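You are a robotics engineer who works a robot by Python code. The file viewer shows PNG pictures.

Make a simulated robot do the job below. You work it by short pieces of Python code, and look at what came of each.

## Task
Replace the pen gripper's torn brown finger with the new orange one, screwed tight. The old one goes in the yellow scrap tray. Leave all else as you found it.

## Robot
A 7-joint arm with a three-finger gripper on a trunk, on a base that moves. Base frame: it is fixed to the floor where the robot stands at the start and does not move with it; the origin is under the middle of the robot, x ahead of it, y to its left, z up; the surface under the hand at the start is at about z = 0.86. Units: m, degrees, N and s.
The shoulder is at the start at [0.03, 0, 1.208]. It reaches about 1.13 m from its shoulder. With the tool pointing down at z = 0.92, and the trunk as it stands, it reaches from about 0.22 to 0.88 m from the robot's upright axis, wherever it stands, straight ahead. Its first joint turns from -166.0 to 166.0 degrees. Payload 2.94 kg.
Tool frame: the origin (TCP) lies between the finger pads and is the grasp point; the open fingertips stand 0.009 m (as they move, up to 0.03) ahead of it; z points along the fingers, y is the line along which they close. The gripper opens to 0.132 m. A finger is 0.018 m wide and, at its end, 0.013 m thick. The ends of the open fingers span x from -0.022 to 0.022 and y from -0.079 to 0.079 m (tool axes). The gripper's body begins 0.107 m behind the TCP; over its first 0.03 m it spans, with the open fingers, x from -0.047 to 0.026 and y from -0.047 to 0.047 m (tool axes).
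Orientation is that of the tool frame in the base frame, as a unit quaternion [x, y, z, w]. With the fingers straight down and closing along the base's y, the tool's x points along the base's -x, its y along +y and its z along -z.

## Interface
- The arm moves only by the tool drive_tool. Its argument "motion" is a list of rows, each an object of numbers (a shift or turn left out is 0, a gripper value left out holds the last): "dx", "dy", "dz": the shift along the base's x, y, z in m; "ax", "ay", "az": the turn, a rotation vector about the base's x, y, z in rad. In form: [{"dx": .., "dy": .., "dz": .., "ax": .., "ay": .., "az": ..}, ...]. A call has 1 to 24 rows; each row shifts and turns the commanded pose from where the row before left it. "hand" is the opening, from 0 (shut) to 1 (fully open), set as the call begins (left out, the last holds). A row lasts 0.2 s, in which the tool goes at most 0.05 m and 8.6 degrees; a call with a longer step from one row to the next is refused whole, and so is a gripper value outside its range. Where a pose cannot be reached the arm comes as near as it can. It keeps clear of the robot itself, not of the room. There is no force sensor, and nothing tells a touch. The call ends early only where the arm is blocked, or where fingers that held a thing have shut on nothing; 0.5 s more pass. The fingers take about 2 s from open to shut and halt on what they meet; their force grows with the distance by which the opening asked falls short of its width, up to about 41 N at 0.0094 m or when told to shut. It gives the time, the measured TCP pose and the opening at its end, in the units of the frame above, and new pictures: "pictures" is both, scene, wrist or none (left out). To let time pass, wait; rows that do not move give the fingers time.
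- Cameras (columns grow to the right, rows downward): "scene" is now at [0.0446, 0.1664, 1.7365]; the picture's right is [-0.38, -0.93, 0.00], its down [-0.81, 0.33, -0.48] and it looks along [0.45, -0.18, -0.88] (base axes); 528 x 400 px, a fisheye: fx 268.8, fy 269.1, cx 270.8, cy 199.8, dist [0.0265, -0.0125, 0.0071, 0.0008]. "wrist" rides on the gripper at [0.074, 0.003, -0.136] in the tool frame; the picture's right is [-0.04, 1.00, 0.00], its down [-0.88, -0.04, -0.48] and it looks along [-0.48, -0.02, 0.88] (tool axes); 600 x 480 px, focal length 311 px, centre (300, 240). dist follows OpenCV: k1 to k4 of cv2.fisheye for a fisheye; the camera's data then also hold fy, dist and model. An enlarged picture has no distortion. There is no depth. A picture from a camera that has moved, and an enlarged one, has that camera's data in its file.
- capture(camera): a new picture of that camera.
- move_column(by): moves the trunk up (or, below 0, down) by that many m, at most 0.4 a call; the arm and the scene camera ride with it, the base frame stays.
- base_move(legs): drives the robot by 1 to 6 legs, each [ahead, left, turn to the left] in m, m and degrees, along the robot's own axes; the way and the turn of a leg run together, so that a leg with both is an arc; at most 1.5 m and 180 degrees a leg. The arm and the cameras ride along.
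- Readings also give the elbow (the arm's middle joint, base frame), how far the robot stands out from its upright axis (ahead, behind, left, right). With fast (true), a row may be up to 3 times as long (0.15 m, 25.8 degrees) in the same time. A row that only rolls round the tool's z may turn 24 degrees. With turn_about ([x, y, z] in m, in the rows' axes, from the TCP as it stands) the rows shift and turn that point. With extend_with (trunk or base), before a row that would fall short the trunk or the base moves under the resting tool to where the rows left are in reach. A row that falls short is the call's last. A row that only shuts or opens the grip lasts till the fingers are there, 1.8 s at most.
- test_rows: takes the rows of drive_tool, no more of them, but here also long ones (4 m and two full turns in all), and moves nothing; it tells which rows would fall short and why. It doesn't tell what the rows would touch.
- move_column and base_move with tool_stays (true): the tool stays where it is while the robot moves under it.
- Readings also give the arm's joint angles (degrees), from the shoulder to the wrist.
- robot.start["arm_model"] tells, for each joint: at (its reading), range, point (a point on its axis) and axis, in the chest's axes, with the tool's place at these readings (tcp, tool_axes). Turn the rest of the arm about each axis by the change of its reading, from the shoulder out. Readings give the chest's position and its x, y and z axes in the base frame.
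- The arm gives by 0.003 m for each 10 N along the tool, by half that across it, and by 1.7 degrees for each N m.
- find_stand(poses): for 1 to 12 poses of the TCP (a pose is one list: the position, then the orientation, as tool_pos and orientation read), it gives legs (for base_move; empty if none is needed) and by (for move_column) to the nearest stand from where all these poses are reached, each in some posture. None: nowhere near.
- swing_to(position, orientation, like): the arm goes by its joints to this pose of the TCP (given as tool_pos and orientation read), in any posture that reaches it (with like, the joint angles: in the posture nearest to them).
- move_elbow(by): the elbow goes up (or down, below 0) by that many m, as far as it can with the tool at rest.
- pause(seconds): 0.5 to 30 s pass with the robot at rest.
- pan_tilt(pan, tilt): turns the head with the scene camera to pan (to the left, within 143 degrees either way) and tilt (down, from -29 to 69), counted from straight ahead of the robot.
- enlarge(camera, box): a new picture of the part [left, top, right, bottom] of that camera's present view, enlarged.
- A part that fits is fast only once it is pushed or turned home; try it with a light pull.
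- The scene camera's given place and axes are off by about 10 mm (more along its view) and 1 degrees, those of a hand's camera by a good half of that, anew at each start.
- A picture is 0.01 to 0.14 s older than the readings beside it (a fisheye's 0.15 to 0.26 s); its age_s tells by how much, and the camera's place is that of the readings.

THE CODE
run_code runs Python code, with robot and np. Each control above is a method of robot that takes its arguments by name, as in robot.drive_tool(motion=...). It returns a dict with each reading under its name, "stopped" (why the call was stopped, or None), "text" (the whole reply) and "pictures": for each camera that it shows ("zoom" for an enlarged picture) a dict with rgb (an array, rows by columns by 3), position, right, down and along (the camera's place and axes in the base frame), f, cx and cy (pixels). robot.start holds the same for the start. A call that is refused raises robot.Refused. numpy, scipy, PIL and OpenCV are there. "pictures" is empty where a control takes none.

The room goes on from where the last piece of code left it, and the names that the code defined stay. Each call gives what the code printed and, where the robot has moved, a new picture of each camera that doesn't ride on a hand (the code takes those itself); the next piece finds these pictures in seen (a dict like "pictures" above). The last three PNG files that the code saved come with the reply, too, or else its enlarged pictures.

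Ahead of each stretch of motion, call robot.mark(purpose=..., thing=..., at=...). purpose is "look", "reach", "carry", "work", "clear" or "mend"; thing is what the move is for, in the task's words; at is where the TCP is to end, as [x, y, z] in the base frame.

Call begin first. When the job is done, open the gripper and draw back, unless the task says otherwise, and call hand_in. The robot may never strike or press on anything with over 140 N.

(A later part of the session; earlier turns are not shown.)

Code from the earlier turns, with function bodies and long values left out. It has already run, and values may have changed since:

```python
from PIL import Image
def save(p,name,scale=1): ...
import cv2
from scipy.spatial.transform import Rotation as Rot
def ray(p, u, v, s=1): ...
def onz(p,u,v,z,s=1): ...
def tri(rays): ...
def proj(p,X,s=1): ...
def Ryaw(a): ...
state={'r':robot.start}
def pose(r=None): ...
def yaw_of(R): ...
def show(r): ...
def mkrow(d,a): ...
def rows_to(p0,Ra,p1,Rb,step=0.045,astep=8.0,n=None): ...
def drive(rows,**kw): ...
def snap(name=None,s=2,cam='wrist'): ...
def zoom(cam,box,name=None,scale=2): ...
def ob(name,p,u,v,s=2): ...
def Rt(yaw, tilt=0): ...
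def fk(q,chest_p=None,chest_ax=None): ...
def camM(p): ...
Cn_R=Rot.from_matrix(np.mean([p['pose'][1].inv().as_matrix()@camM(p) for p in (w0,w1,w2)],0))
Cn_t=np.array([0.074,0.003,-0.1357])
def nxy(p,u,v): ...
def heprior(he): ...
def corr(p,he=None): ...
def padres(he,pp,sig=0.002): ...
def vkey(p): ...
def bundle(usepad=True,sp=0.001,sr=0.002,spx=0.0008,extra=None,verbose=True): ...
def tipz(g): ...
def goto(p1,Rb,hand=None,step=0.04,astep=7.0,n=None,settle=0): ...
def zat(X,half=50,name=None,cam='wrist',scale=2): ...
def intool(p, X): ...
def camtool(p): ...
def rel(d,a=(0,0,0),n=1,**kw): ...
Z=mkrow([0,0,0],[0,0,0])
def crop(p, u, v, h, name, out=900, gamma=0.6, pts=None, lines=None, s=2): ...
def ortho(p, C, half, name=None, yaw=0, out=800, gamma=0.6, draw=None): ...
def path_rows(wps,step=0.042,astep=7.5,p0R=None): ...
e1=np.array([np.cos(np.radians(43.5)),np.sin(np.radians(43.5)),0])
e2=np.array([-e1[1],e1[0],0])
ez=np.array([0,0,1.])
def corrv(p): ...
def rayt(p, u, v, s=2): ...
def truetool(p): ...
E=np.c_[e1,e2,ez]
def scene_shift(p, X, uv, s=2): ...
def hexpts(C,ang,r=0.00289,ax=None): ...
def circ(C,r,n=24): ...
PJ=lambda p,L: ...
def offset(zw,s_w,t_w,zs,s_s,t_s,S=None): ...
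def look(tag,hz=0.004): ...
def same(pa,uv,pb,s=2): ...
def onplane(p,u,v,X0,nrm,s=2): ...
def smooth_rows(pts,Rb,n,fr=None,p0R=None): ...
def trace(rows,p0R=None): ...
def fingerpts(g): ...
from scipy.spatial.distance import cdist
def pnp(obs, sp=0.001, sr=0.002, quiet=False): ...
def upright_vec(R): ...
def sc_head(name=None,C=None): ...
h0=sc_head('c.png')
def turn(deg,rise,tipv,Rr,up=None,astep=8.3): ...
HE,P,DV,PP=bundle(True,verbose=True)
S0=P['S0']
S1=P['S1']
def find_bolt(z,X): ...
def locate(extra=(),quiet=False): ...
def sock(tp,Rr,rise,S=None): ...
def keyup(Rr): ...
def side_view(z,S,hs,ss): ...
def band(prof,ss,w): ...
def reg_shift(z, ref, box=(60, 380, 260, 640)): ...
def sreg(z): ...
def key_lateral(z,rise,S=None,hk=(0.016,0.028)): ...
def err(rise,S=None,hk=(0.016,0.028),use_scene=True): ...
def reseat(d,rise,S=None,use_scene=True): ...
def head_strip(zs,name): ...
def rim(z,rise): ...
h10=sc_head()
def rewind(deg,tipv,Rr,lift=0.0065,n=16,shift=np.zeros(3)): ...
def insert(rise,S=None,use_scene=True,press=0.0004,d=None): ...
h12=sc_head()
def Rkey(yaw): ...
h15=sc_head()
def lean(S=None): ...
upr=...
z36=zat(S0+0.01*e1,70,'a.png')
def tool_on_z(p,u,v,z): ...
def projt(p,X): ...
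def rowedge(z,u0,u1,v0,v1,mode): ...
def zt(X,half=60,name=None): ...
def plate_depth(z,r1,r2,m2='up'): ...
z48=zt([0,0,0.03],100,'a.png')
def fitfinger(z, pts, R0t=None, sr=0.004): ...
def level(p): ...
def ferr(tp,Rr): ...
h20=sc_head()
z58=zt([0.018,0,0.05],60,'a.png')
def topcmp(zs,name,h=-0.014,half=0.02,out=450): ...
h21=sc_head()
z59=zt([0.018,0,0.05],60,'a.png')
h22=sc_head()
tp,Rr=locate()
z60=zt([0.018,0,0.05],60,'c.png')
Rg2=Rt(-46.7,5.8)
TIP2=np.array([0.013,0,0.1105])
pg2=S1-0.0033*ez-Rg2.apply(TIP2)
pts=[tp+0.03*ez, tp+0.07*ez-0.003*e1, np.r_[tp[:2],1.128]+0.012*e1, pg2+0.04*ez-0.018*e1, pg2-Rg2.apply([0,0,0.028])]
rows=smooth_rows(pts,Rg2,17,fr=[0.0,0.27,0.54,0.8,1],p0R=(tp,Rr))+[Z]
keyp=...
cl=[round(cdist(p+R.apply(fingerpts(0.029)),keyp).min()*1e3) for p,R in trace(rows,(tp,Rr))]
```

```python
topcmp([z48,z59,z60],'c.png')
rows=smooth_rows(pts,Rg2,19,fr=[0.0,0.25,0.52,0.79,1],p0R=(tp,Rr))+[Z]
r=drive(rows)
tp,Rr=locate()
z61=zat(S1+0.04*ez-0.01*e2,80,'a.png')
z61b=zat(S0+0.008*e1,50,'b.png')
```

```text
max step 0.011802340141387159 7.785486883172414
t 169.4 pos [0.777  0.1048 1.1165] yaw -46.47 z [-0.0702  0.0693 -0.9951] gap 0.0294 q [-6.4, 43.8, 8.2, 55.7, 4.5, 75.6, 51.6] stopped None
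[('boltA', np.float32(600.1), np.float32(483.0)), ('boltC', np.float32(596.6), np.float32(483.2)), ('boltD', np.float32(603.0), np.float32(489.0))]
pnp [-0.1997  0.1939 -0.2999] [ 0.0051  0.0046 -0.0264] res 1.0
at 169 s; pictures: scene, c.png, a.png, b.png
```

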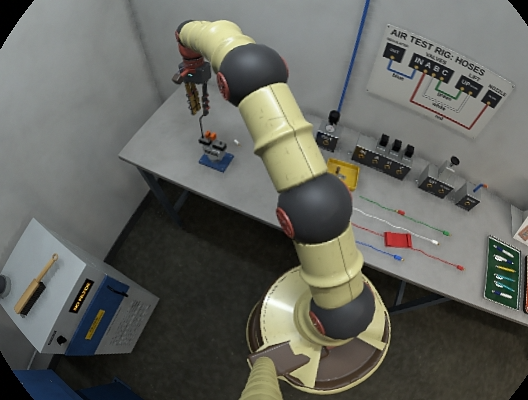

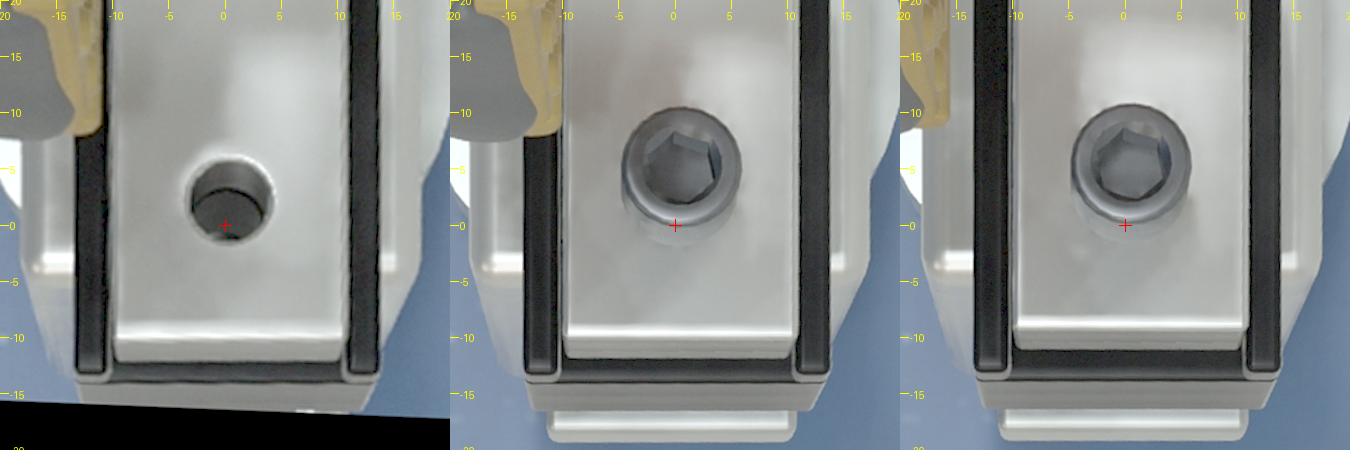

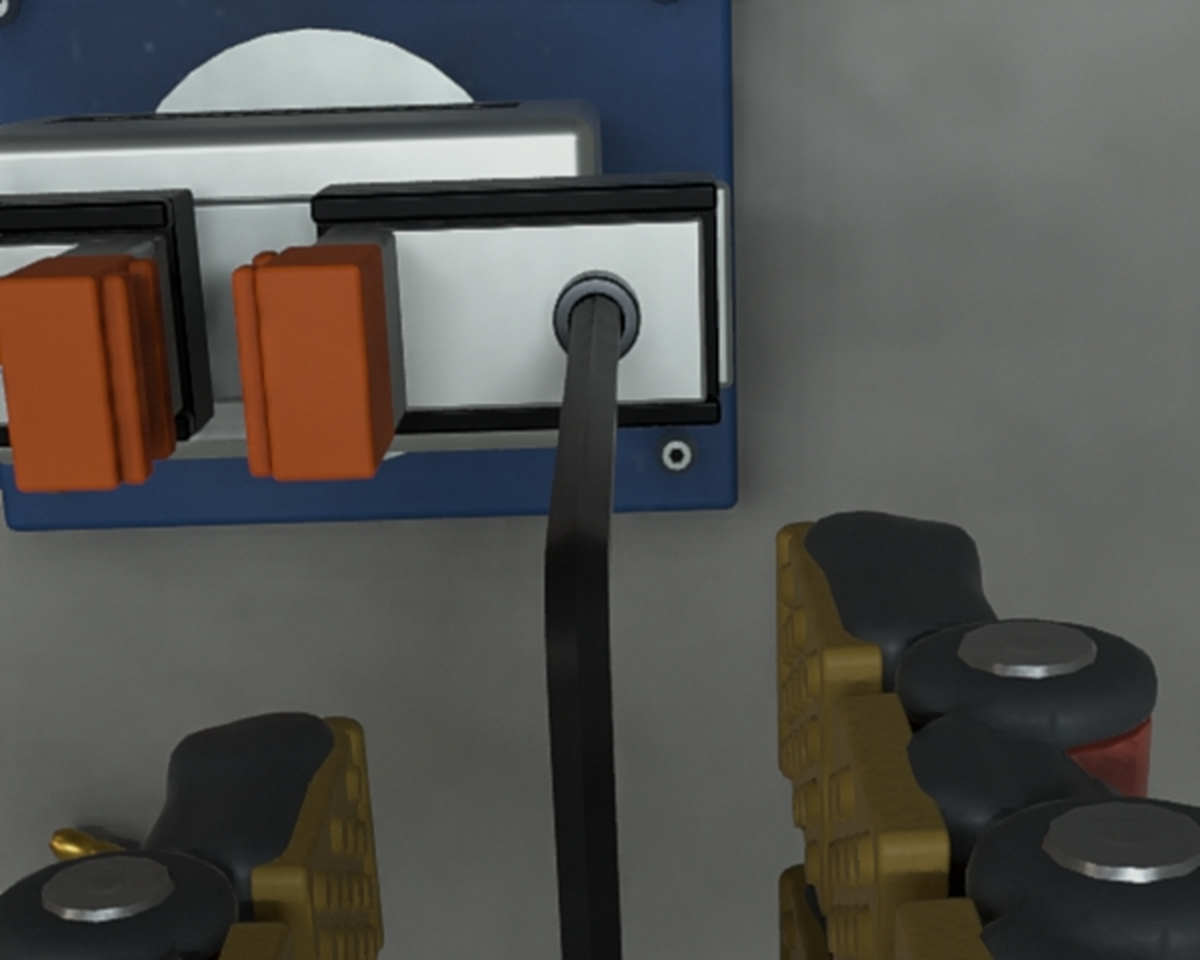

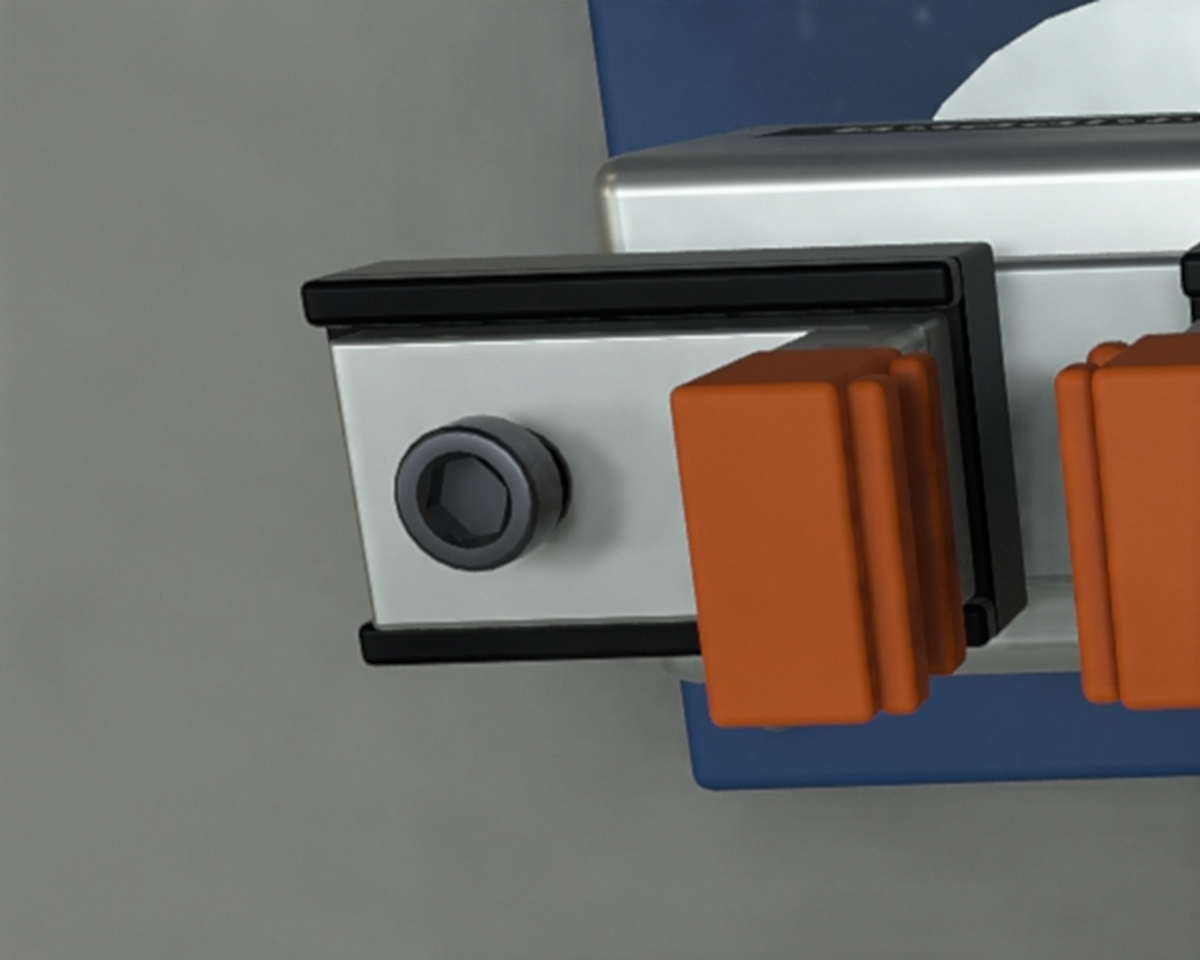

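```python
H2,e=tri([ray(corrv(z60),608,465,2),ray(corrv(z61b),464,499,2)]); print((H2-S0)@E*1e3,e)
ims=[]
for z in (z60,z61b):
    ims.append(np.array(ortho(corrv(z),H2-0.0036*ez,0.006,None,out=600,gamma=0.7)))
Image.fromarray(np.hstack(ims)).save('b.png')
z61c=zt([0,0,0.046],60,'a.png')
print(Rr.inv().apply(S1-0.0033*ez-tp)*1e3)
print((onz(corrv(z61b),330,344,S0[2]-0.006,2)-S0)@E*1e3)
```

```text
[-0.1498 -0.073   3.8324] [0.0001, 0.0001]
[ 11.7519   1.8154 139.6225]
[-10.9558   9.5735  -6.    ]
at 169 s; pictures: b.png, a.png
```

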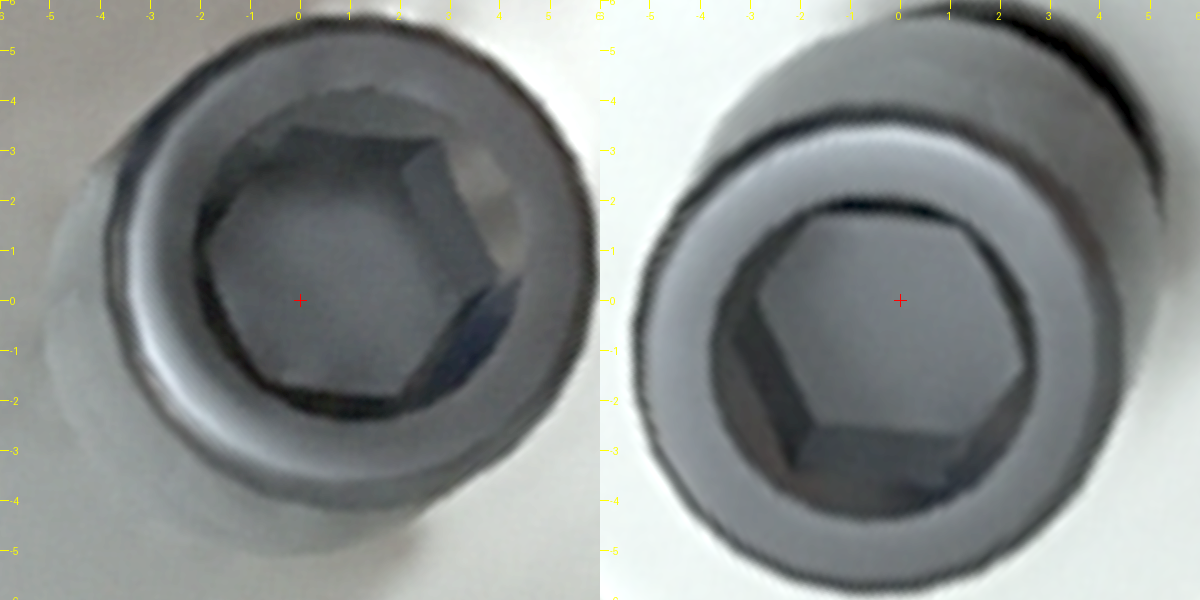

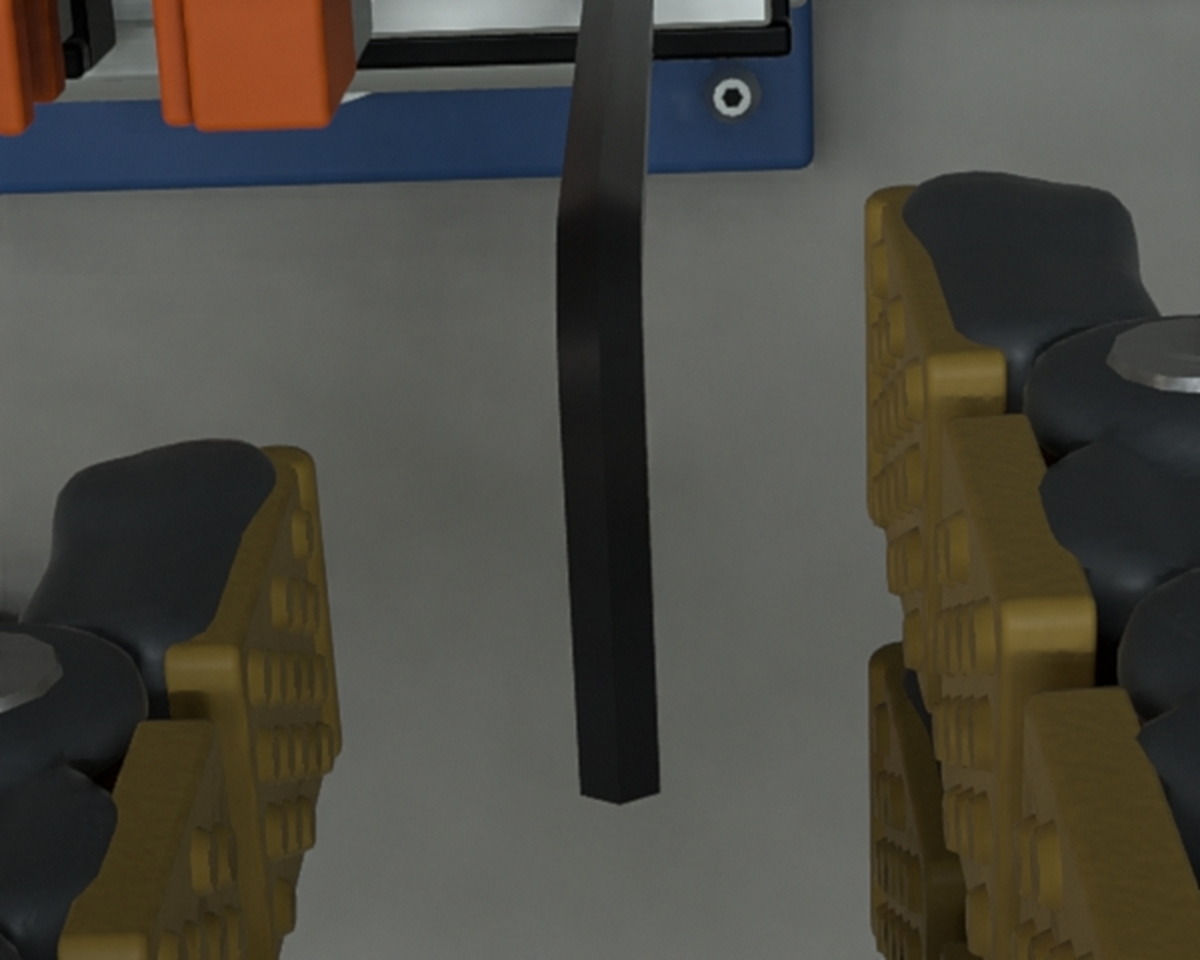

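```python
kt=Rr.inv().apply(S1-0.0033*ez-tp)
ke=tool_on_z(z61c,620,804,kt[2]-0.092-0.0029); print(ke*1e3,tool_on_z(z61c,602,400,kt[2]-0.0949)*1e3)
d=Rr.apply([ke[0]+0.0201,(ke[1]+kt[1])/2*0.8,kt[2]-0.1105])
r=drive([mkrow(d*0.4,[0,0,0]),mkrow(d*0.4,[0,0,0]),mkrow(d*0.2,[0,0,0])],hand=0.14)
tp,Rr=locate(); kt=Rr.inv().apply(S1-0.0033*ez-tp); print(kt*1e3)
z62=zt([0.013,0,0.04],100,'a.png')
```

```text
[-21.4267   0.1978  44.7225] [ 5.4323  0.3517 44.7225]
t 170.5 pos [0.7776 0.1056 1.0874] yaw -46.47 z [-0.071   0.0674 -0.9952] gap 0.0184 q [-6.4, 44.4, 9.5, 56.6, 4.5, 72.8, 51.4] stopped None
[('boltA', np.float32(601.9), np.float32(482.7)), ('boltC', np.float32(588.7), np.float32(480.6)), ('boltD', np.float32(595.8), np.float32(482.3))]
pnp [ 0.0512  0.3404 -0.2473] [ 0.0075  0.0002 -0.0172] res 0.8
[ 13.8655   1.4665 111.1135]
at 170 s; pictures: scene, a.png
```

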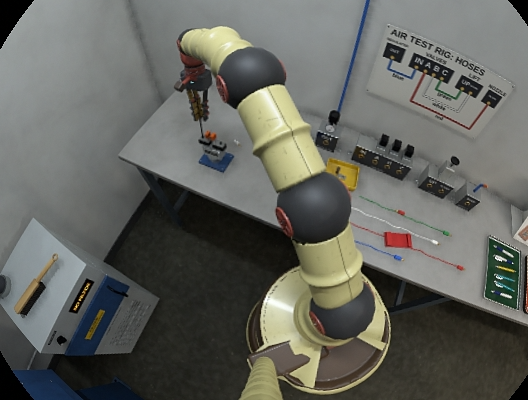

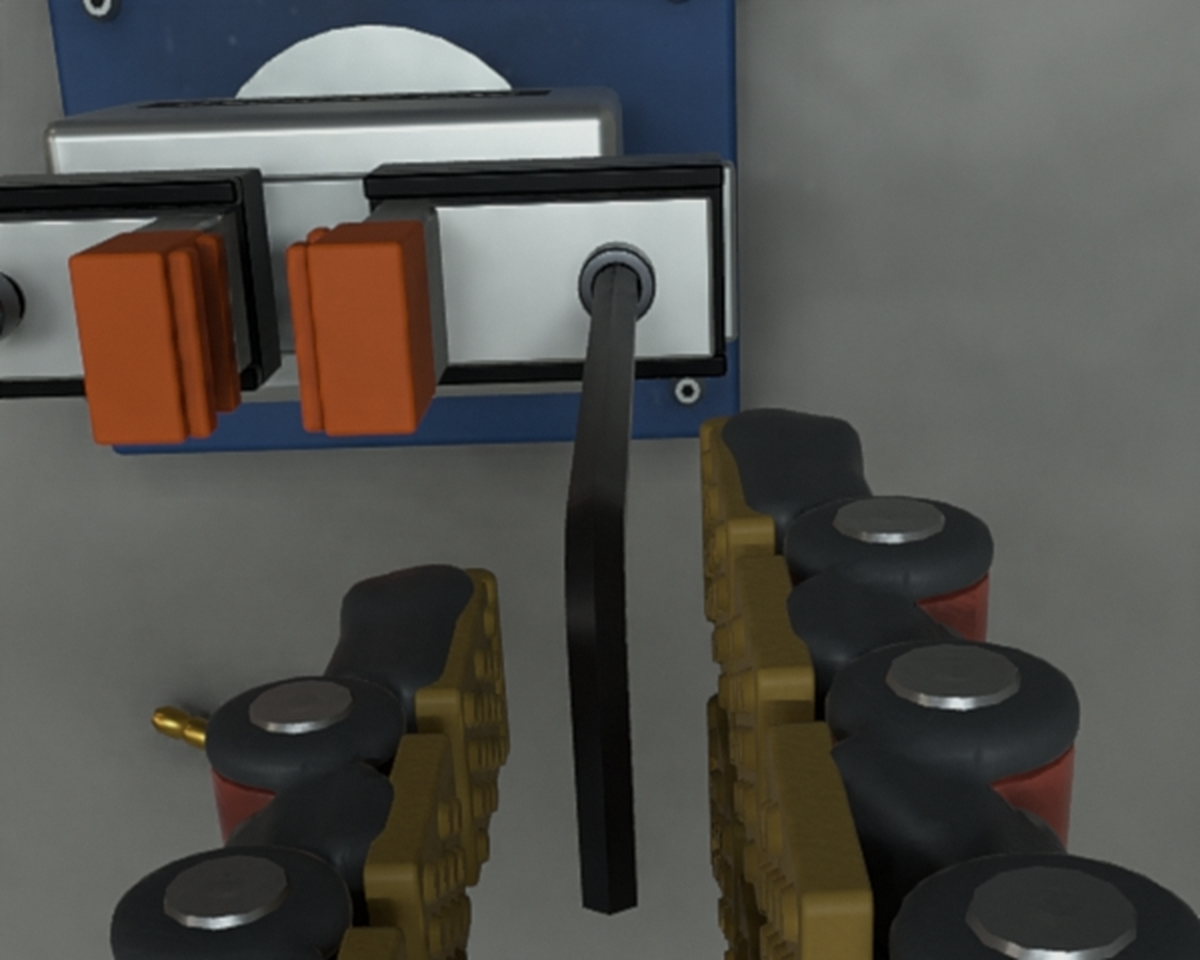

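```python
r=drive([Z],hand=0.0)
tp,Rr=locate(); kt=Rr.inv().apply(S1-0.0033*ez-tp); print(kt*1e3)
z63=zt([0.013,0,0.04],100,'c.png')
ke=tool_on_z(z62,609,915,0.1111-0.0949); print(ke*1e3)
TIPV=np.array([kt[0],kt[1],0.1108]); CORV=np.array([ke[0]+0.0331,0,0.0188]); print(TIPV,CORV)
Rp=Rkey(174); robot.mark(purpose='carry',thing='hex key to the screw of the new orange finger',at=(H2-0.0036*ez-Rp.apply(TIPV)).tolist())
up=keyup(Rr); R1=Rot.from_rotvec(up)*Rr; tip0=tp+Rr.apply(TIPV)
dy=(yaw_of(Rp)-yaw_of(R1))%360; print(dy)
rows=[mkrow([0,0,0],up),mkrow(0.003*ez,[0,0,0]),mkrow(0.007*ez,[0,0,0])]
pts=[np.r_[tip0[:2],1.016]-0.001*e1, np.r_[S0[:2],1.03]+0.058*e1, np.r_[S0[:2],1.03]+0.022*e1, np.r_[S0[:2],1.018]+0.001*e1, H2+0.005*ez]
rows+=smooth_rows(pts,[0,0,np.radians(dy)],16,fr=[0.17,0.4,0.63,0.86,1],p0R=(tip0+0.01*ez,R1))+[Z]
r=drive(rows,turn_about=Rr.apply(TIPV).tolist(),fast=True)
d,tp,Rr=err(0.0038); keyup(Rr)
z64=zt(TIPV,50,'a.png'); h23=sc_head('b.png')
```

```text
t 171.6 pos [0.7777 0.1055 1.0873] yaw -47.09 z [-0.0707  0.0678 -0.9952] gap 0.0047 q [-6.4, 44.2, 9.5, 56.7, 4.6, 72.7, 51.9] stopped None
[('boltA', np.float32(605.5), np.float32(478.2)), ('boltC', np.float32(605.0), np.float32(476.2)), ('boltD', np.float32(607.8), np.float32(479.3))]
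pnp [-0.2878 -0.249  -0.2364] [-0.0042  0.0056 -0.0366] res 1.2
[ 14.2371   1.1396 110.7278]
[-19.3498  -0.3521  16.2   ]
[0.0142 0.0011 0.1108] [0.0138 0.     0.0188]
key lean deg [-4.6921 -3.8322 -0.    ]
220.96475712736958
max step 0.012152240650997365 17.043805226124793
t 176.1 pos [0.6894 0.0715 1.1019] yaw 174.16 z [-0.0096  0.0085 -0.9999] gap 0.0047 q [-5.8, 26.7, 15.0, 78.5, 0.7, 60.0, -168.7] stopped None
socket bottom - tip, tool mm [0.3053 0.231  8.0144]
key left of axis 2.78 mm, head -0.18 mm, head lower edge -9.08
  scene-wrist -3.30
key lean deg [ 0.2205 -0.2281  0.    ]
at 176 s; pictures: scene, c.png, a.png, b.png
```

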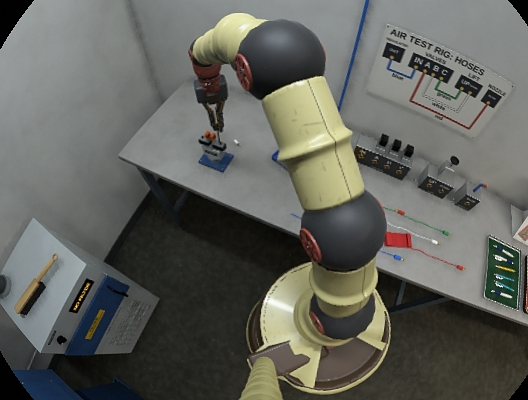

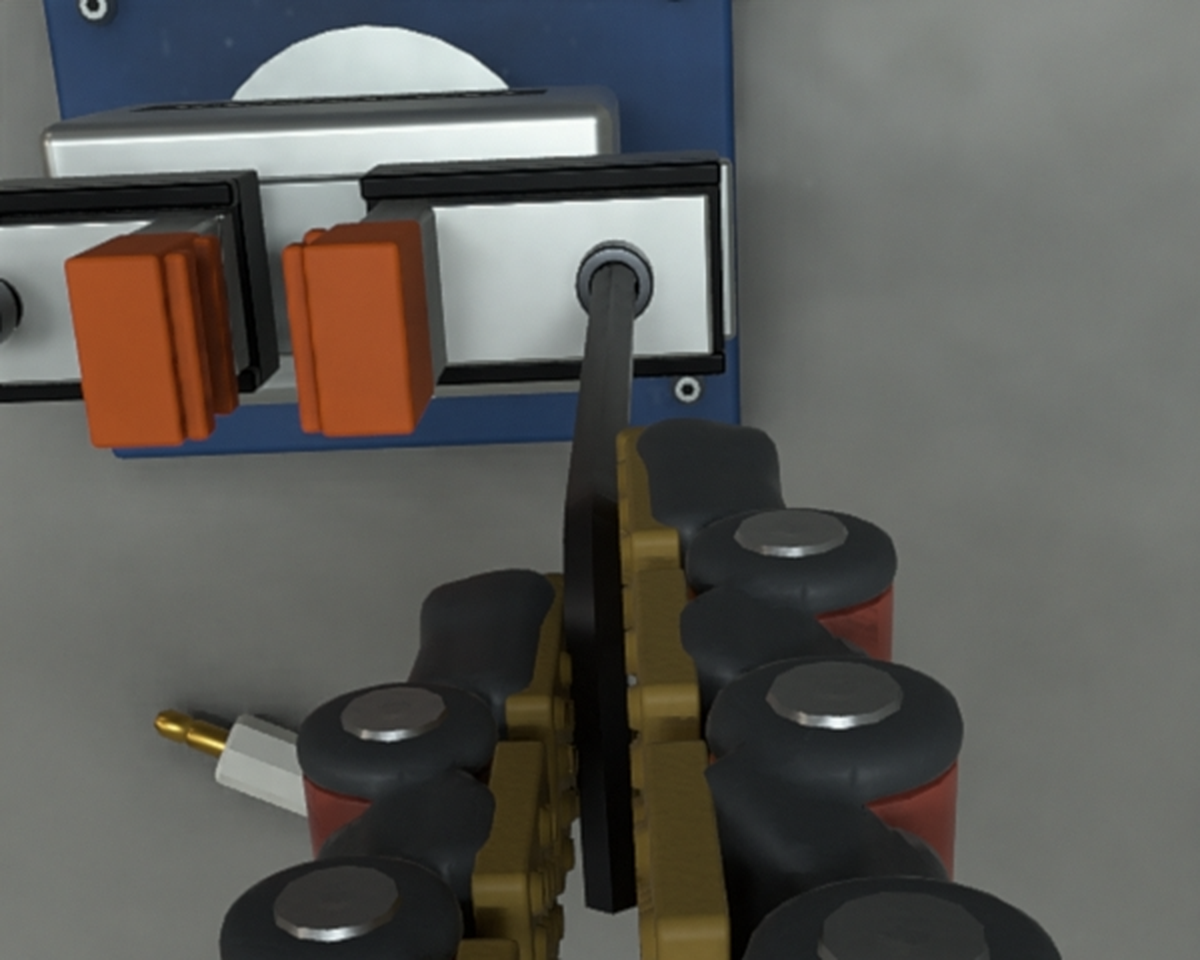

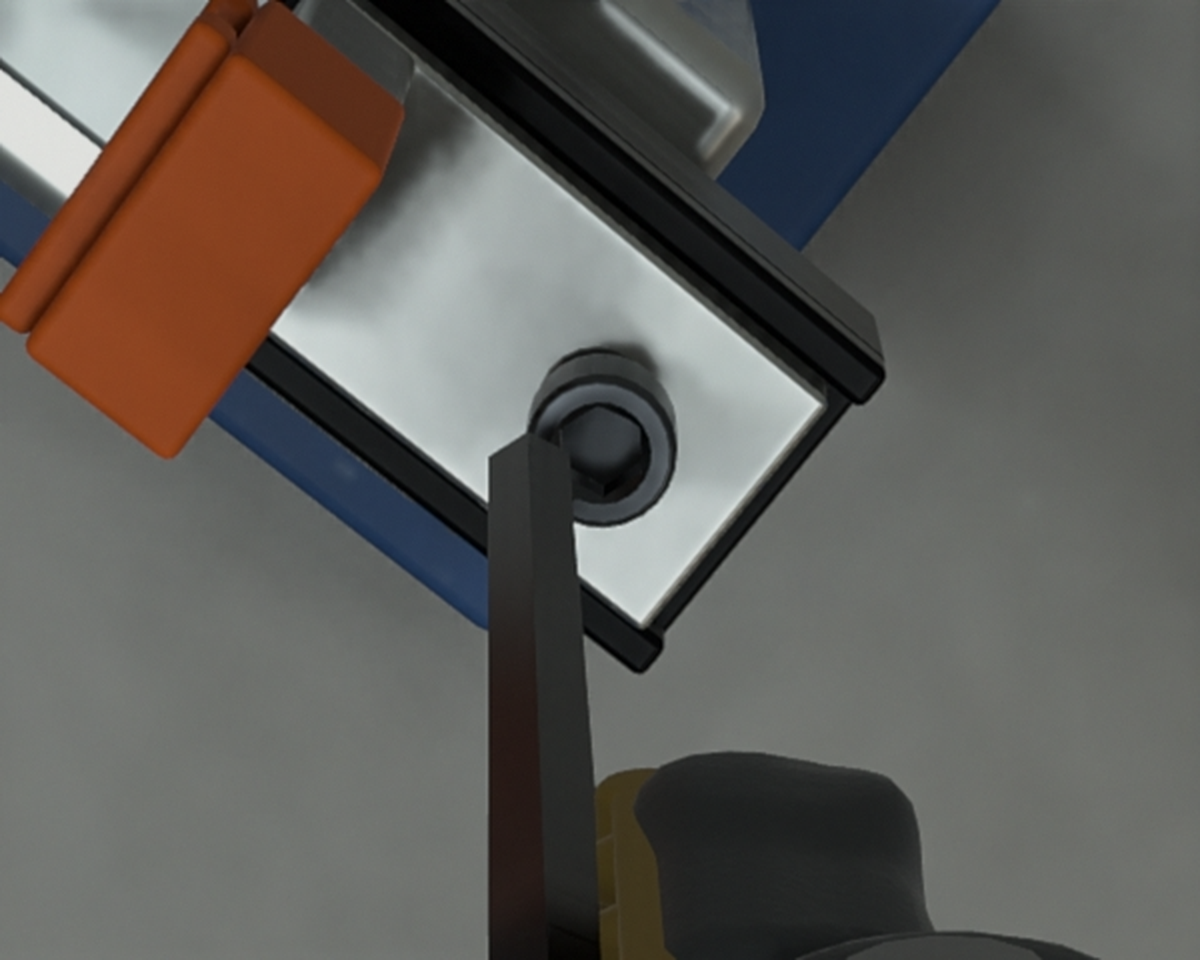

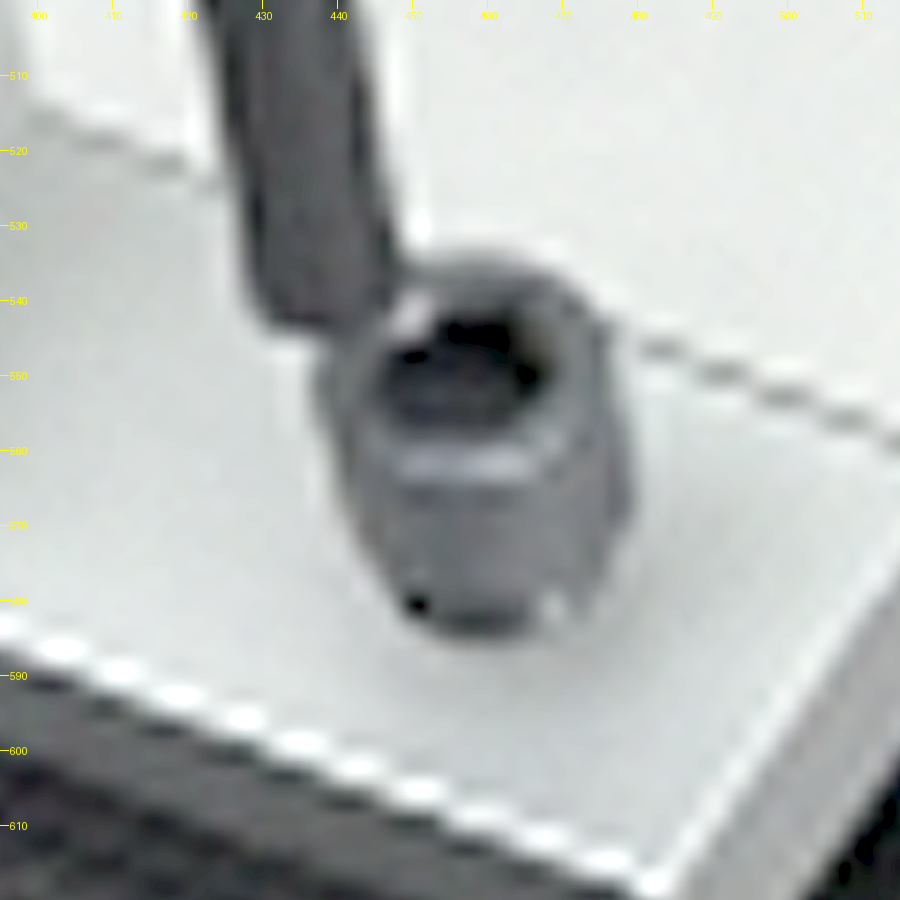

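```python
KBOX_T=np.array([0.014,-0.003,0.1108])
def key_y(z):
    # sideways place of the long leg from its edges, 25..50 mm above the tip
    zs=np.linspace(0.060,0.085,26); ys=np.arange(-110,71)*1e-4
    g=z['rgb'].astype(np.float32).mean(2); best=None
    for yt in np.arange(-80,41)*1e-4:
        fr=(zs-CORV[2])/(0.1108-CORV[2]); sc=0
        for sg in (-1,1):
            for off,w in ((0.00022,1),(-0.00022,-1)):
                X=np.c_[np.full_like(zs,TIPV[0]),yt*fr+sg*(0.0025+off),zs]
                Rc=Cn_R*Rot.from_rotvec(HE[3:6]); dd=Rc.inv().apply(X-Cn_t-HE[:3]); uv=dd[:,:2]/dd[:,2:]*(1+HE[6])*z['f']+[z['cx']-0.5,z['cy']-0.5]
                sc+=w*cv2.remap(g,uv[None,:,0].astype(np.float32),uv[None,:,1].astype(np.float32),cv2.INTER_LINEAR).mean()
        if best is None or sc>best[0]: best=(sc,yt)
    return best
kt=tool_on_z(z64,530,478,0.1108); print(kt*1e3,key_y(z64))
sv=tool_on_z(z64,602,450,0.1108+0.0044); print(sv*1e3, Rr.inv().apply(S0+0.0038*ez-tp)*1e3)
KYB=kt[1]-key_y(z64)[1]
TIPV=kt.copy()
up=keyup(Rr); d=Rr.apply(sv-kt); d[2]+=0.0012
r=drive([mkrow(d/2,up/2)]*2+[Z],turn_about=Rr.apply(TIPV).tolist())
def look2(rise,name='a.png'):
    global TIPV
    z=zt(KBOX_T,50); sc,y=key_y(z)
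    if sc>20: TIPV=np.array([TIPV[0],y+KYB,TIPV[2]])
    print('key y %.2f (score %.0f)'%(TIPV[1]*1e3,sc))
    d,tp,Rr=err(rise)
    if name:
        u=projt(z,TIPV); hx=[projt(z,TIPV+0.00289*np.array([np.cos(i*np.pi/3),np.sin(i*np.pi/3),0])) for i in range(7)]
        crop(z,u[0],u[1]-10,150,name,out=600,gamma=0.8,lines=[(hx,'red'),(PJ(corrv(z),circ(S0+rise*ez,0.0049)),'lime')])
    state['z']=z
    return d,tp,Rr
d,tp,Rr=look2(0.0038); keyup(Rr); print(d*1e3)
```

```text
[ 14.4592  -2.9921 110.8   ] (np.float32(100.40033), np.float64(-0.0031000000000000003))
[ 14.9929   1.5435 115.2   ] [ 14.5105   1.3412 115.2146]
key lean deg [-2.3234  0.1734  0.    ]
t 176.7 pos [0.6902 0.0712 1.0987] yaw 174.15 z [-0.0076 -0.0316 -0.9995] gap 0.0047 q [-6.7, 26.8, 15.2, 78.5, -1.9, 59.8, -166.5] stopped None
key y -2.99 (score 116)
socket bottom - tip, tool mm [-0.2458 -0.0604  3.9987]
key left of axis 0.19 mm, head -0.10 mm, head lower edge -9.05
  scene-wrist -0.73
key lean deg [-0.1394  0.2313  0.    ]
[-0.3149 -0.4648 -3.9977]
at 177 s; pictures: scene, a.png
```

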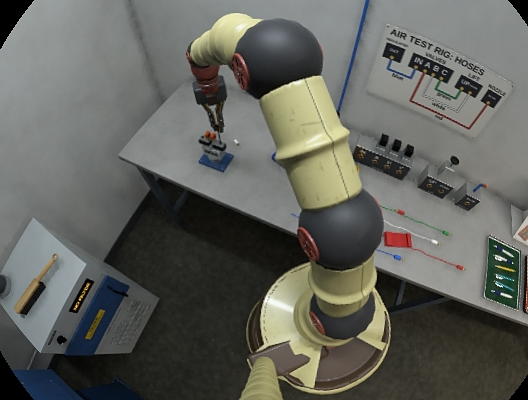

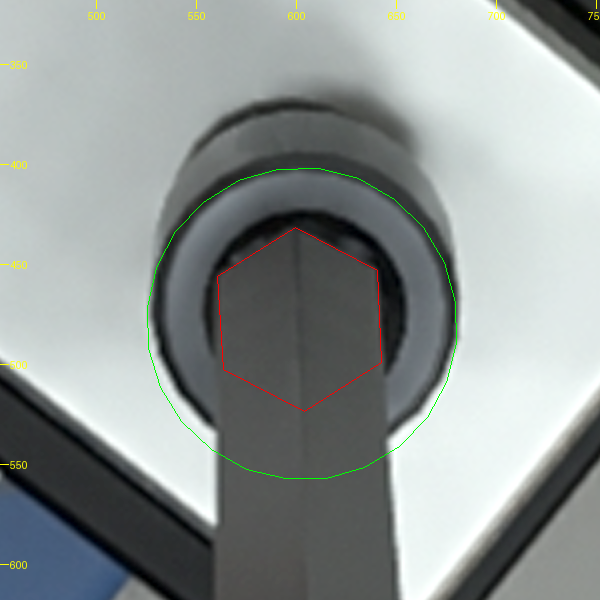

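```python
robot.mark(purpose='work',thing='screw of the new orange finger: screw in and tighten with the hex key',at=(tp-0.008*ez).tolist())
d=Rr.apply([0.00012,0.00018,0]); d[2]=0
r=drive([mkrow(d-0.001*ez,[0,0,0]),mkrow(-0.0015*ez,[0,0,0]),mkrow(-0.0025*ez,[0,0,0])])
d,tp,Rr=look2(0.0038); print(d*1e3)
h24=sc_head(); print(rim(h24,0.0038))
```

```text
t 177.7 pos [0.6887 0.0722 1.0937] yaw 174.15 z [-0.0116 -0.0314 -0.9994] gap 0.0047 q [-6.7, 27.2, 15.4, 78.4, -1.9, 59.5, -166.4] stopped None
key y -3.09 (score 136)
socket bottom - tip, tool mm [-0.1194  0.0473 -0.5154]
key left of axis -0.41 mm, head -0.03 mm, head lower edge -9.12
  scene-wrist -0.08
[-0.1245 -0.0688  0.5173]
-0.7411316886573881
at 178 s; pictures: scene, a.png
```

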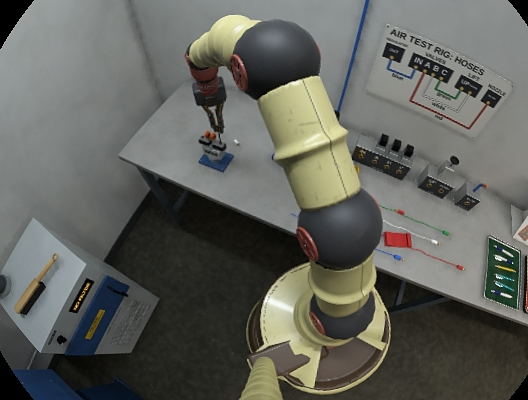

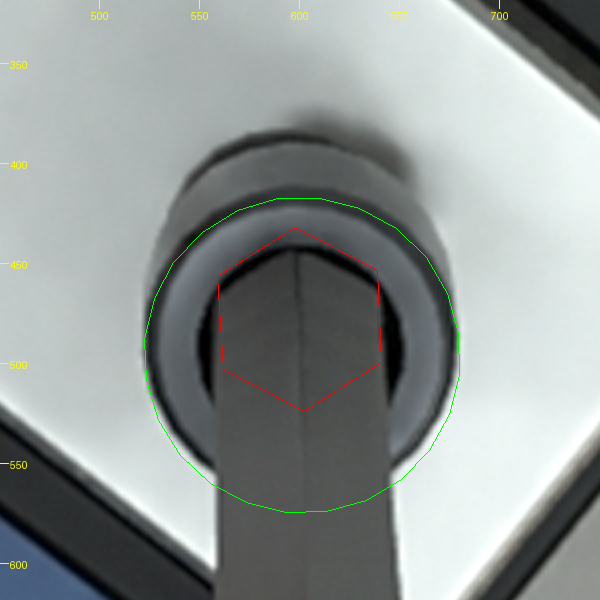

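```python
TIPV[2]=0.1104
r=turn(-303,-0.0014,TIPV,Rr); TIN=300
d,tp,Rr=look2(0.0038-TIN/360e3); keyup(Rr)
h25=sc_head(); print(rim(h25,0.0033)); head_strip([h10,h12,h24,h25],'b.png')
```

```text
t 183.1 pos [0.7161 0.0642 1.0938] yaw -22.37 z [ 0.0129  0.0239 -0.9996] gap 0.0047 q [-4.7, 29.3, 15.5, 74.4, 1.7, 59.7, 26.1] stopped None
t 186.2 pos [0.6938 0.0603 1.0935] yaw -128.83 z [ 0.0201 -0.0281 -0.9994] gap 0.0047 q [-5.7, 25.4, 17.6, 78.2, -1.9, 57.4, 135.6] stopped None
key y -2.89 (score 162)
socket bottom - tip, tool mm [-0.1493 -0.2244  0.702 ]
key left of axis -0.41 mm, head -0.06 mm, head lower edge -9.16
  scene-wrist -0.14
key lean deg [-0.0169  0.1103  0.    ]
-1.678493927749895
at 186 s; pictures: scene, a.png, b.png
```

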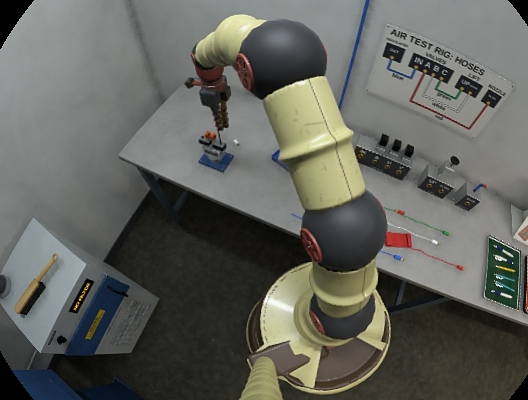

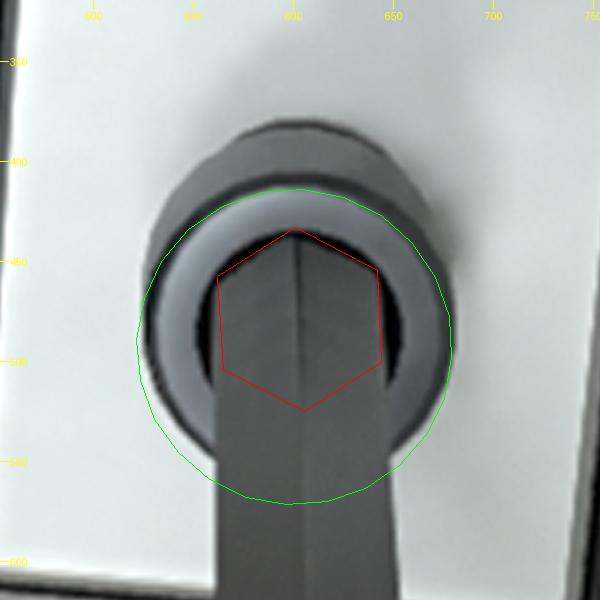

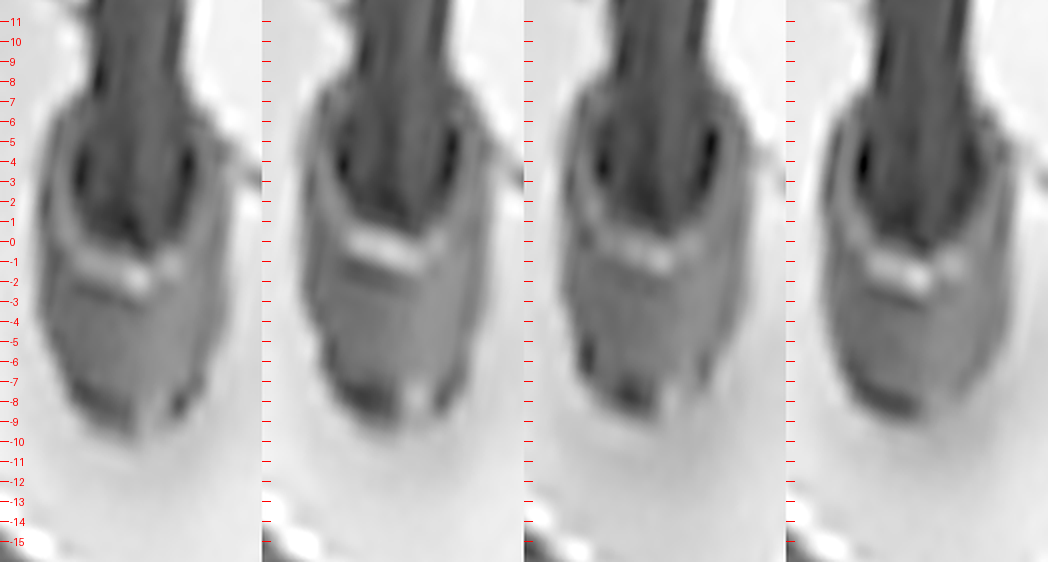

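```python
import inspect
print(pose(), TIPV, CORV, TIN)
```

```text
(array([0.6938, 0.0603, 1.0935]), Rotation.from_matrix(array([[ 0.6269,  0.7788,  0.0201],
                            [ 0.779 , -0.6264, -0.0281],
                            [-0.0093,  0.0332, -0.9994]]))) [ 0.0145 -0.0029  0.1104] [0.0138 0.     0.0188] 300
at 186 s; pictures: none, as the robot has not moved
```

```python
robot.mark(purpose="work", thing="screw of the new orange finger, with the hex key", at=[0.6938,0.0603,1.0905])
r=rewind(303,TIPV,Rr,lift=0.006)
rise=0.0038-TIN/360e3
d,tp,Rr=look2(rise); print(d*1e3, yaw_of(pose()[1]))
```

```text
t 190.4 pos [0.6901 0.0706 1.1003] yaw 173.91 z [-0.0116 -0.0294 -0.9995] gap 0.0047 q [-6.7, 25.5, 18.3, 75.9, -1.9, 60.8, -166.3] stopped None
key y -3.69 (score 112)
socket bottom - tip, tool mm [-0.8849  0.5105  8.0647]
key left of axis 0.40 mm, head -0.04 mm, head lower edge -9.08
  scene-wrist -0.16
[-1.0147 -0.7699 -8.0388] 173.9128481222588
at 190 s; pictures: scene, a.png
```

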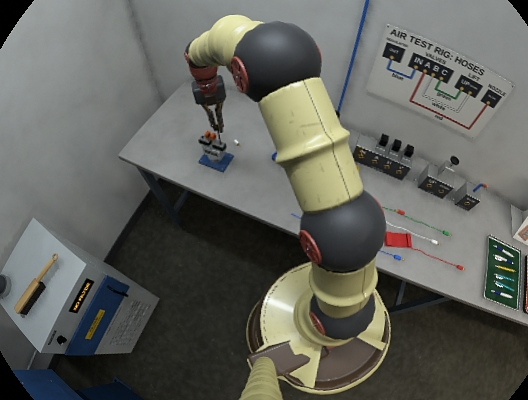

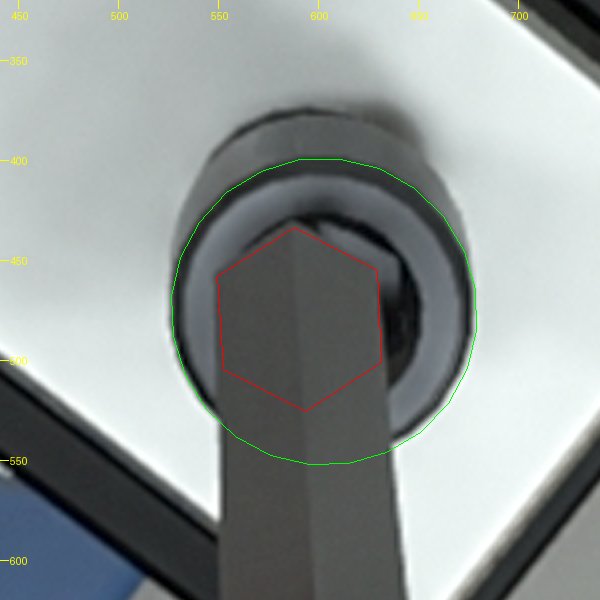

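```python
ok,d,tp,Rr=insert(rise,d=d); print(ok,d*1e3)
d,tp,Rr=look2(rise); print(d*1e3)
```

```text
t 191.3 pos [0.6895 0.0696 1.0956] yaw 174.38 z [-0.0116 -0.0315 -0.9994] gap 0.0047 q [-6.8, 27.1, 15.5, 78.1, -1.9, 59.9, -166.5] stopped None
socket bottom - tip, tool mm [-0.3577  0.4754  2.547 ]
key left of axis 0.37 mm, head -0.01 mm, head lower edge -9.04
  scene-wrist -0.32
t 192.3 pos [0.6888 0.0702 1.0947] yaw 174.38 z [-0.0095 -0.0296 -0.9995] gap 0.0047 q [-6.7, 26.8, 15.8, 78.4, -1.9, 59.4, -166.6] stopped None
socket bottom - tip, tool mm [ 0.3304 -0.4265  1.4024]
key left of axis -0.42 mm, head -0.10 mm, head lower edge -9.14
  scene-wrist -0.56
False [ 0.3242  0.0136 -1.4163]
key y -3.79 (score 133)
socket bottom - tip, tool mm [ 0.33   -0.3261  1.4028]
key left of axis -0.47 mm, head -0.10 mm, head lower edge -9.07
  scene-wrist -0.42
[ 0.3233 -0.0005 -1.4136]
at 192 s; pictures: scene, a.png
```

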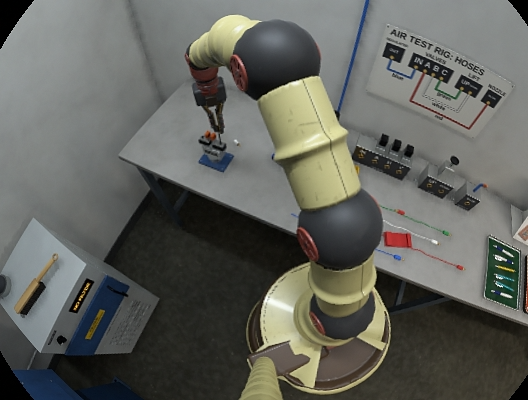

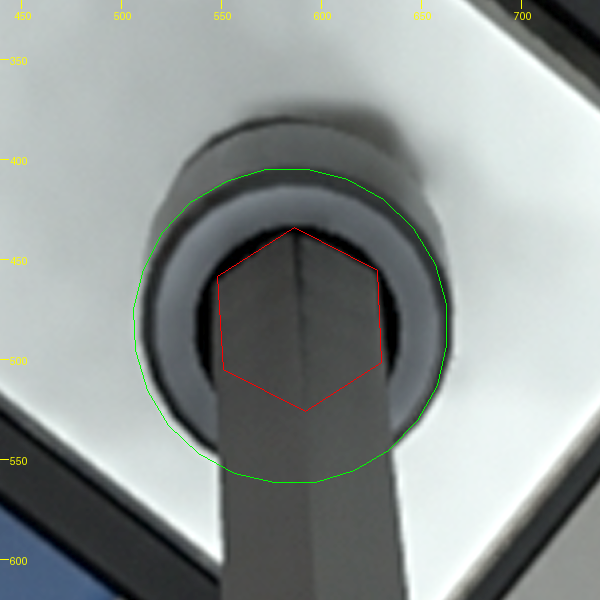

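```python
up=keyup(Rr)
hA=sc_head(); print('rim before',rim(hA,rise))
r=turn(-303,-0.0012,TIPV,Rr,up=up); TIN+=300
rise=0.0038-TIN/360e3
d,tp,Rr=look2(rise); print(d*1e3); hB=sc_head(); print('rim',rim(hB,rise)); keyup(Rr)
head_strip([h0,hA,hB],'b.png')
```

```text
key lean deg [-0.5564  0.2719  0.    ]
rim before -1.7650154441013246
t 197.5 pos [0.7162 0.0644 1.0944] yaw -14.14 z [ 0.0156  0.0444 -0.9989] gap 0.0047 q [-4.3, 29.1, 15.8, 74.5, 2.8, 59.3, 17.0] stopped None
t 200.8 pos [0.6949 0.0594 1.0935] yaw -128.94 z [ 0.0234 -0.0398 -0.9989] gap 0.0047 q [-6.0, 26.7, 15.0, 79.9, -2.8, 57.0, 136.3] stopped None
key y -4.19 (score 154)
socket bottom - tip, tool mm [ 0.6454 -0.1157  0.9842]
key left of axis -0.29 mm, head -0.00 mm, head lower edge -9.10
  scene-wrist -0.78
[ 0.2879  0.0717 -0.9979]
rim -2.272006013441174
key lean deg [ 0.2929 -0.293   0.    ]
at 201 s; pictures: scene, a.png, b.png
```

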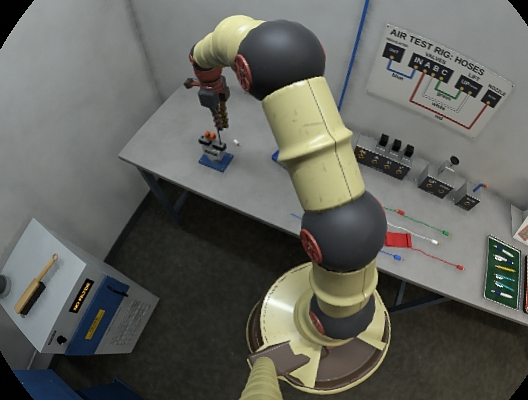

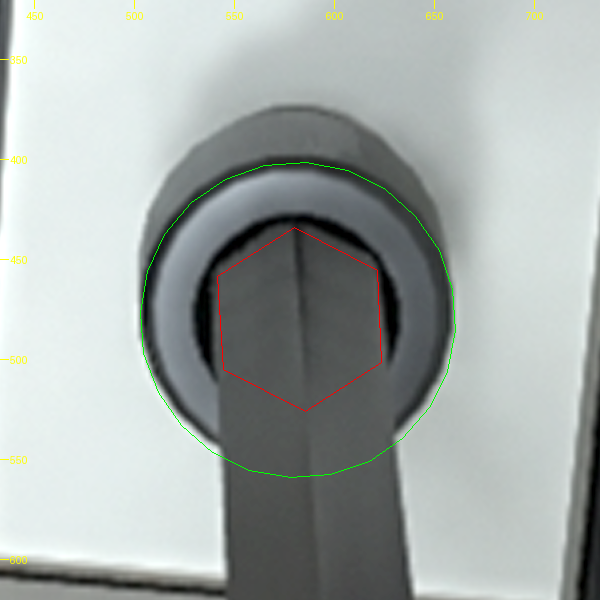

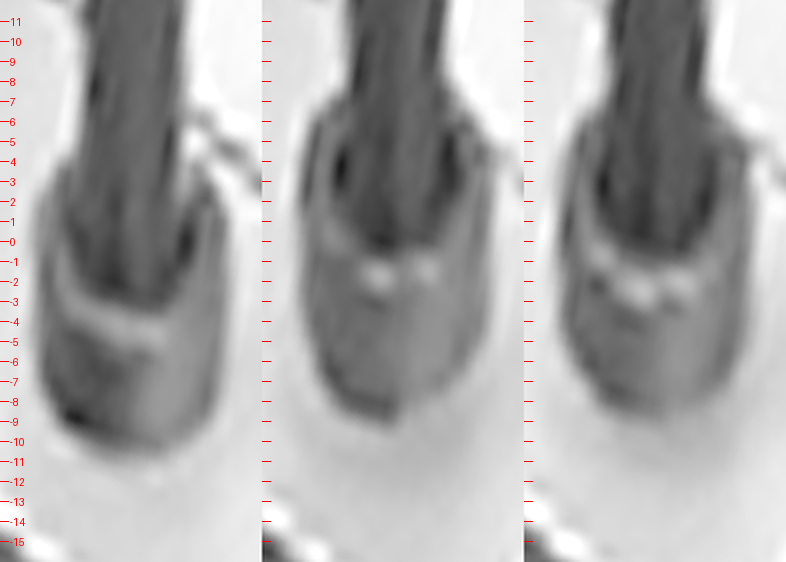

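```python
r=rewind(303,TIPV,Rr,lift=0.005,shift=np.array([-0.0004,-0.0004,0]))
d,tp,Rr=look2(rise,'c.png'); print(d*1e3, yaw_of(pose()[1]))
ok,d,tp,Rr=insert(rise,d=d,press=0.0001); print(ok,d*1e3)
d,tp,Rr=look2(rise); print(d*1e3)
```

```text
t 205.0 pos [0.6892 0.0705 1.0976] yaw 174.02 z [-0.0161 -0.0392 -0.9991] gap 0.0047 q [-6.9, 26.5, 16.5, 77.2, -2.5, 60.6, -165.9] stopped None
key y -4.59 (score 113)
socket bottom - tip, tool mm [ 0.5876 -0.4892  5.834 ]
key left of axis -1.17 mm, head 0.00 mm, head lower edge -8.98
  scene-wrist 0.43
[ 0.5773  0.4441 -5.8551] 174.02081333967078
t 205.7 pos [0.6902 0.0706 1.0965] yaw 173.91 z [-0.0161 -0.0392 -0.9991] gap 0.0047 q [-6.9, 26.7, 16.5, 77.1, -2.5, 60.6, -165.8] stopped None
socket bottom - tip, tool mm [-0.4431 -0.5678  4.6458]
key left of axis -0.61 mm, head -0.09 mm, head lower edge -9.23
  scene-wrist -0.35
t 206.7 pos [0.6906 0.0716 1.0946] yaw 173.90 z [-0.0183 -0.0431 -0.9989] gap 0.0047 q [-7.0, 26.8, 16.6, 77.1, -2.5, 60.4, -165.6] stopped None
socket bottom - tip, tool mm [-0.1033  1.0529  3.0669]
key left of axis 0.69 mm, head -0.08 mm, head lower edge -9.11
  scene-wrist -0.08
False [-0.2642 -1.2112 -3.0169]
key y -4.59 (score 127)
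socket bottom - tip, tool mm [-0.1029  1.0518  3.0679]
key left of axis 0.68 mm, head -0.08 mm, head lower edge -9.08
  scene-wrist -0.08
[-0.264  -1.2135 -3.0179]
at 207 s; pictures: scene, c.png, a.png
```

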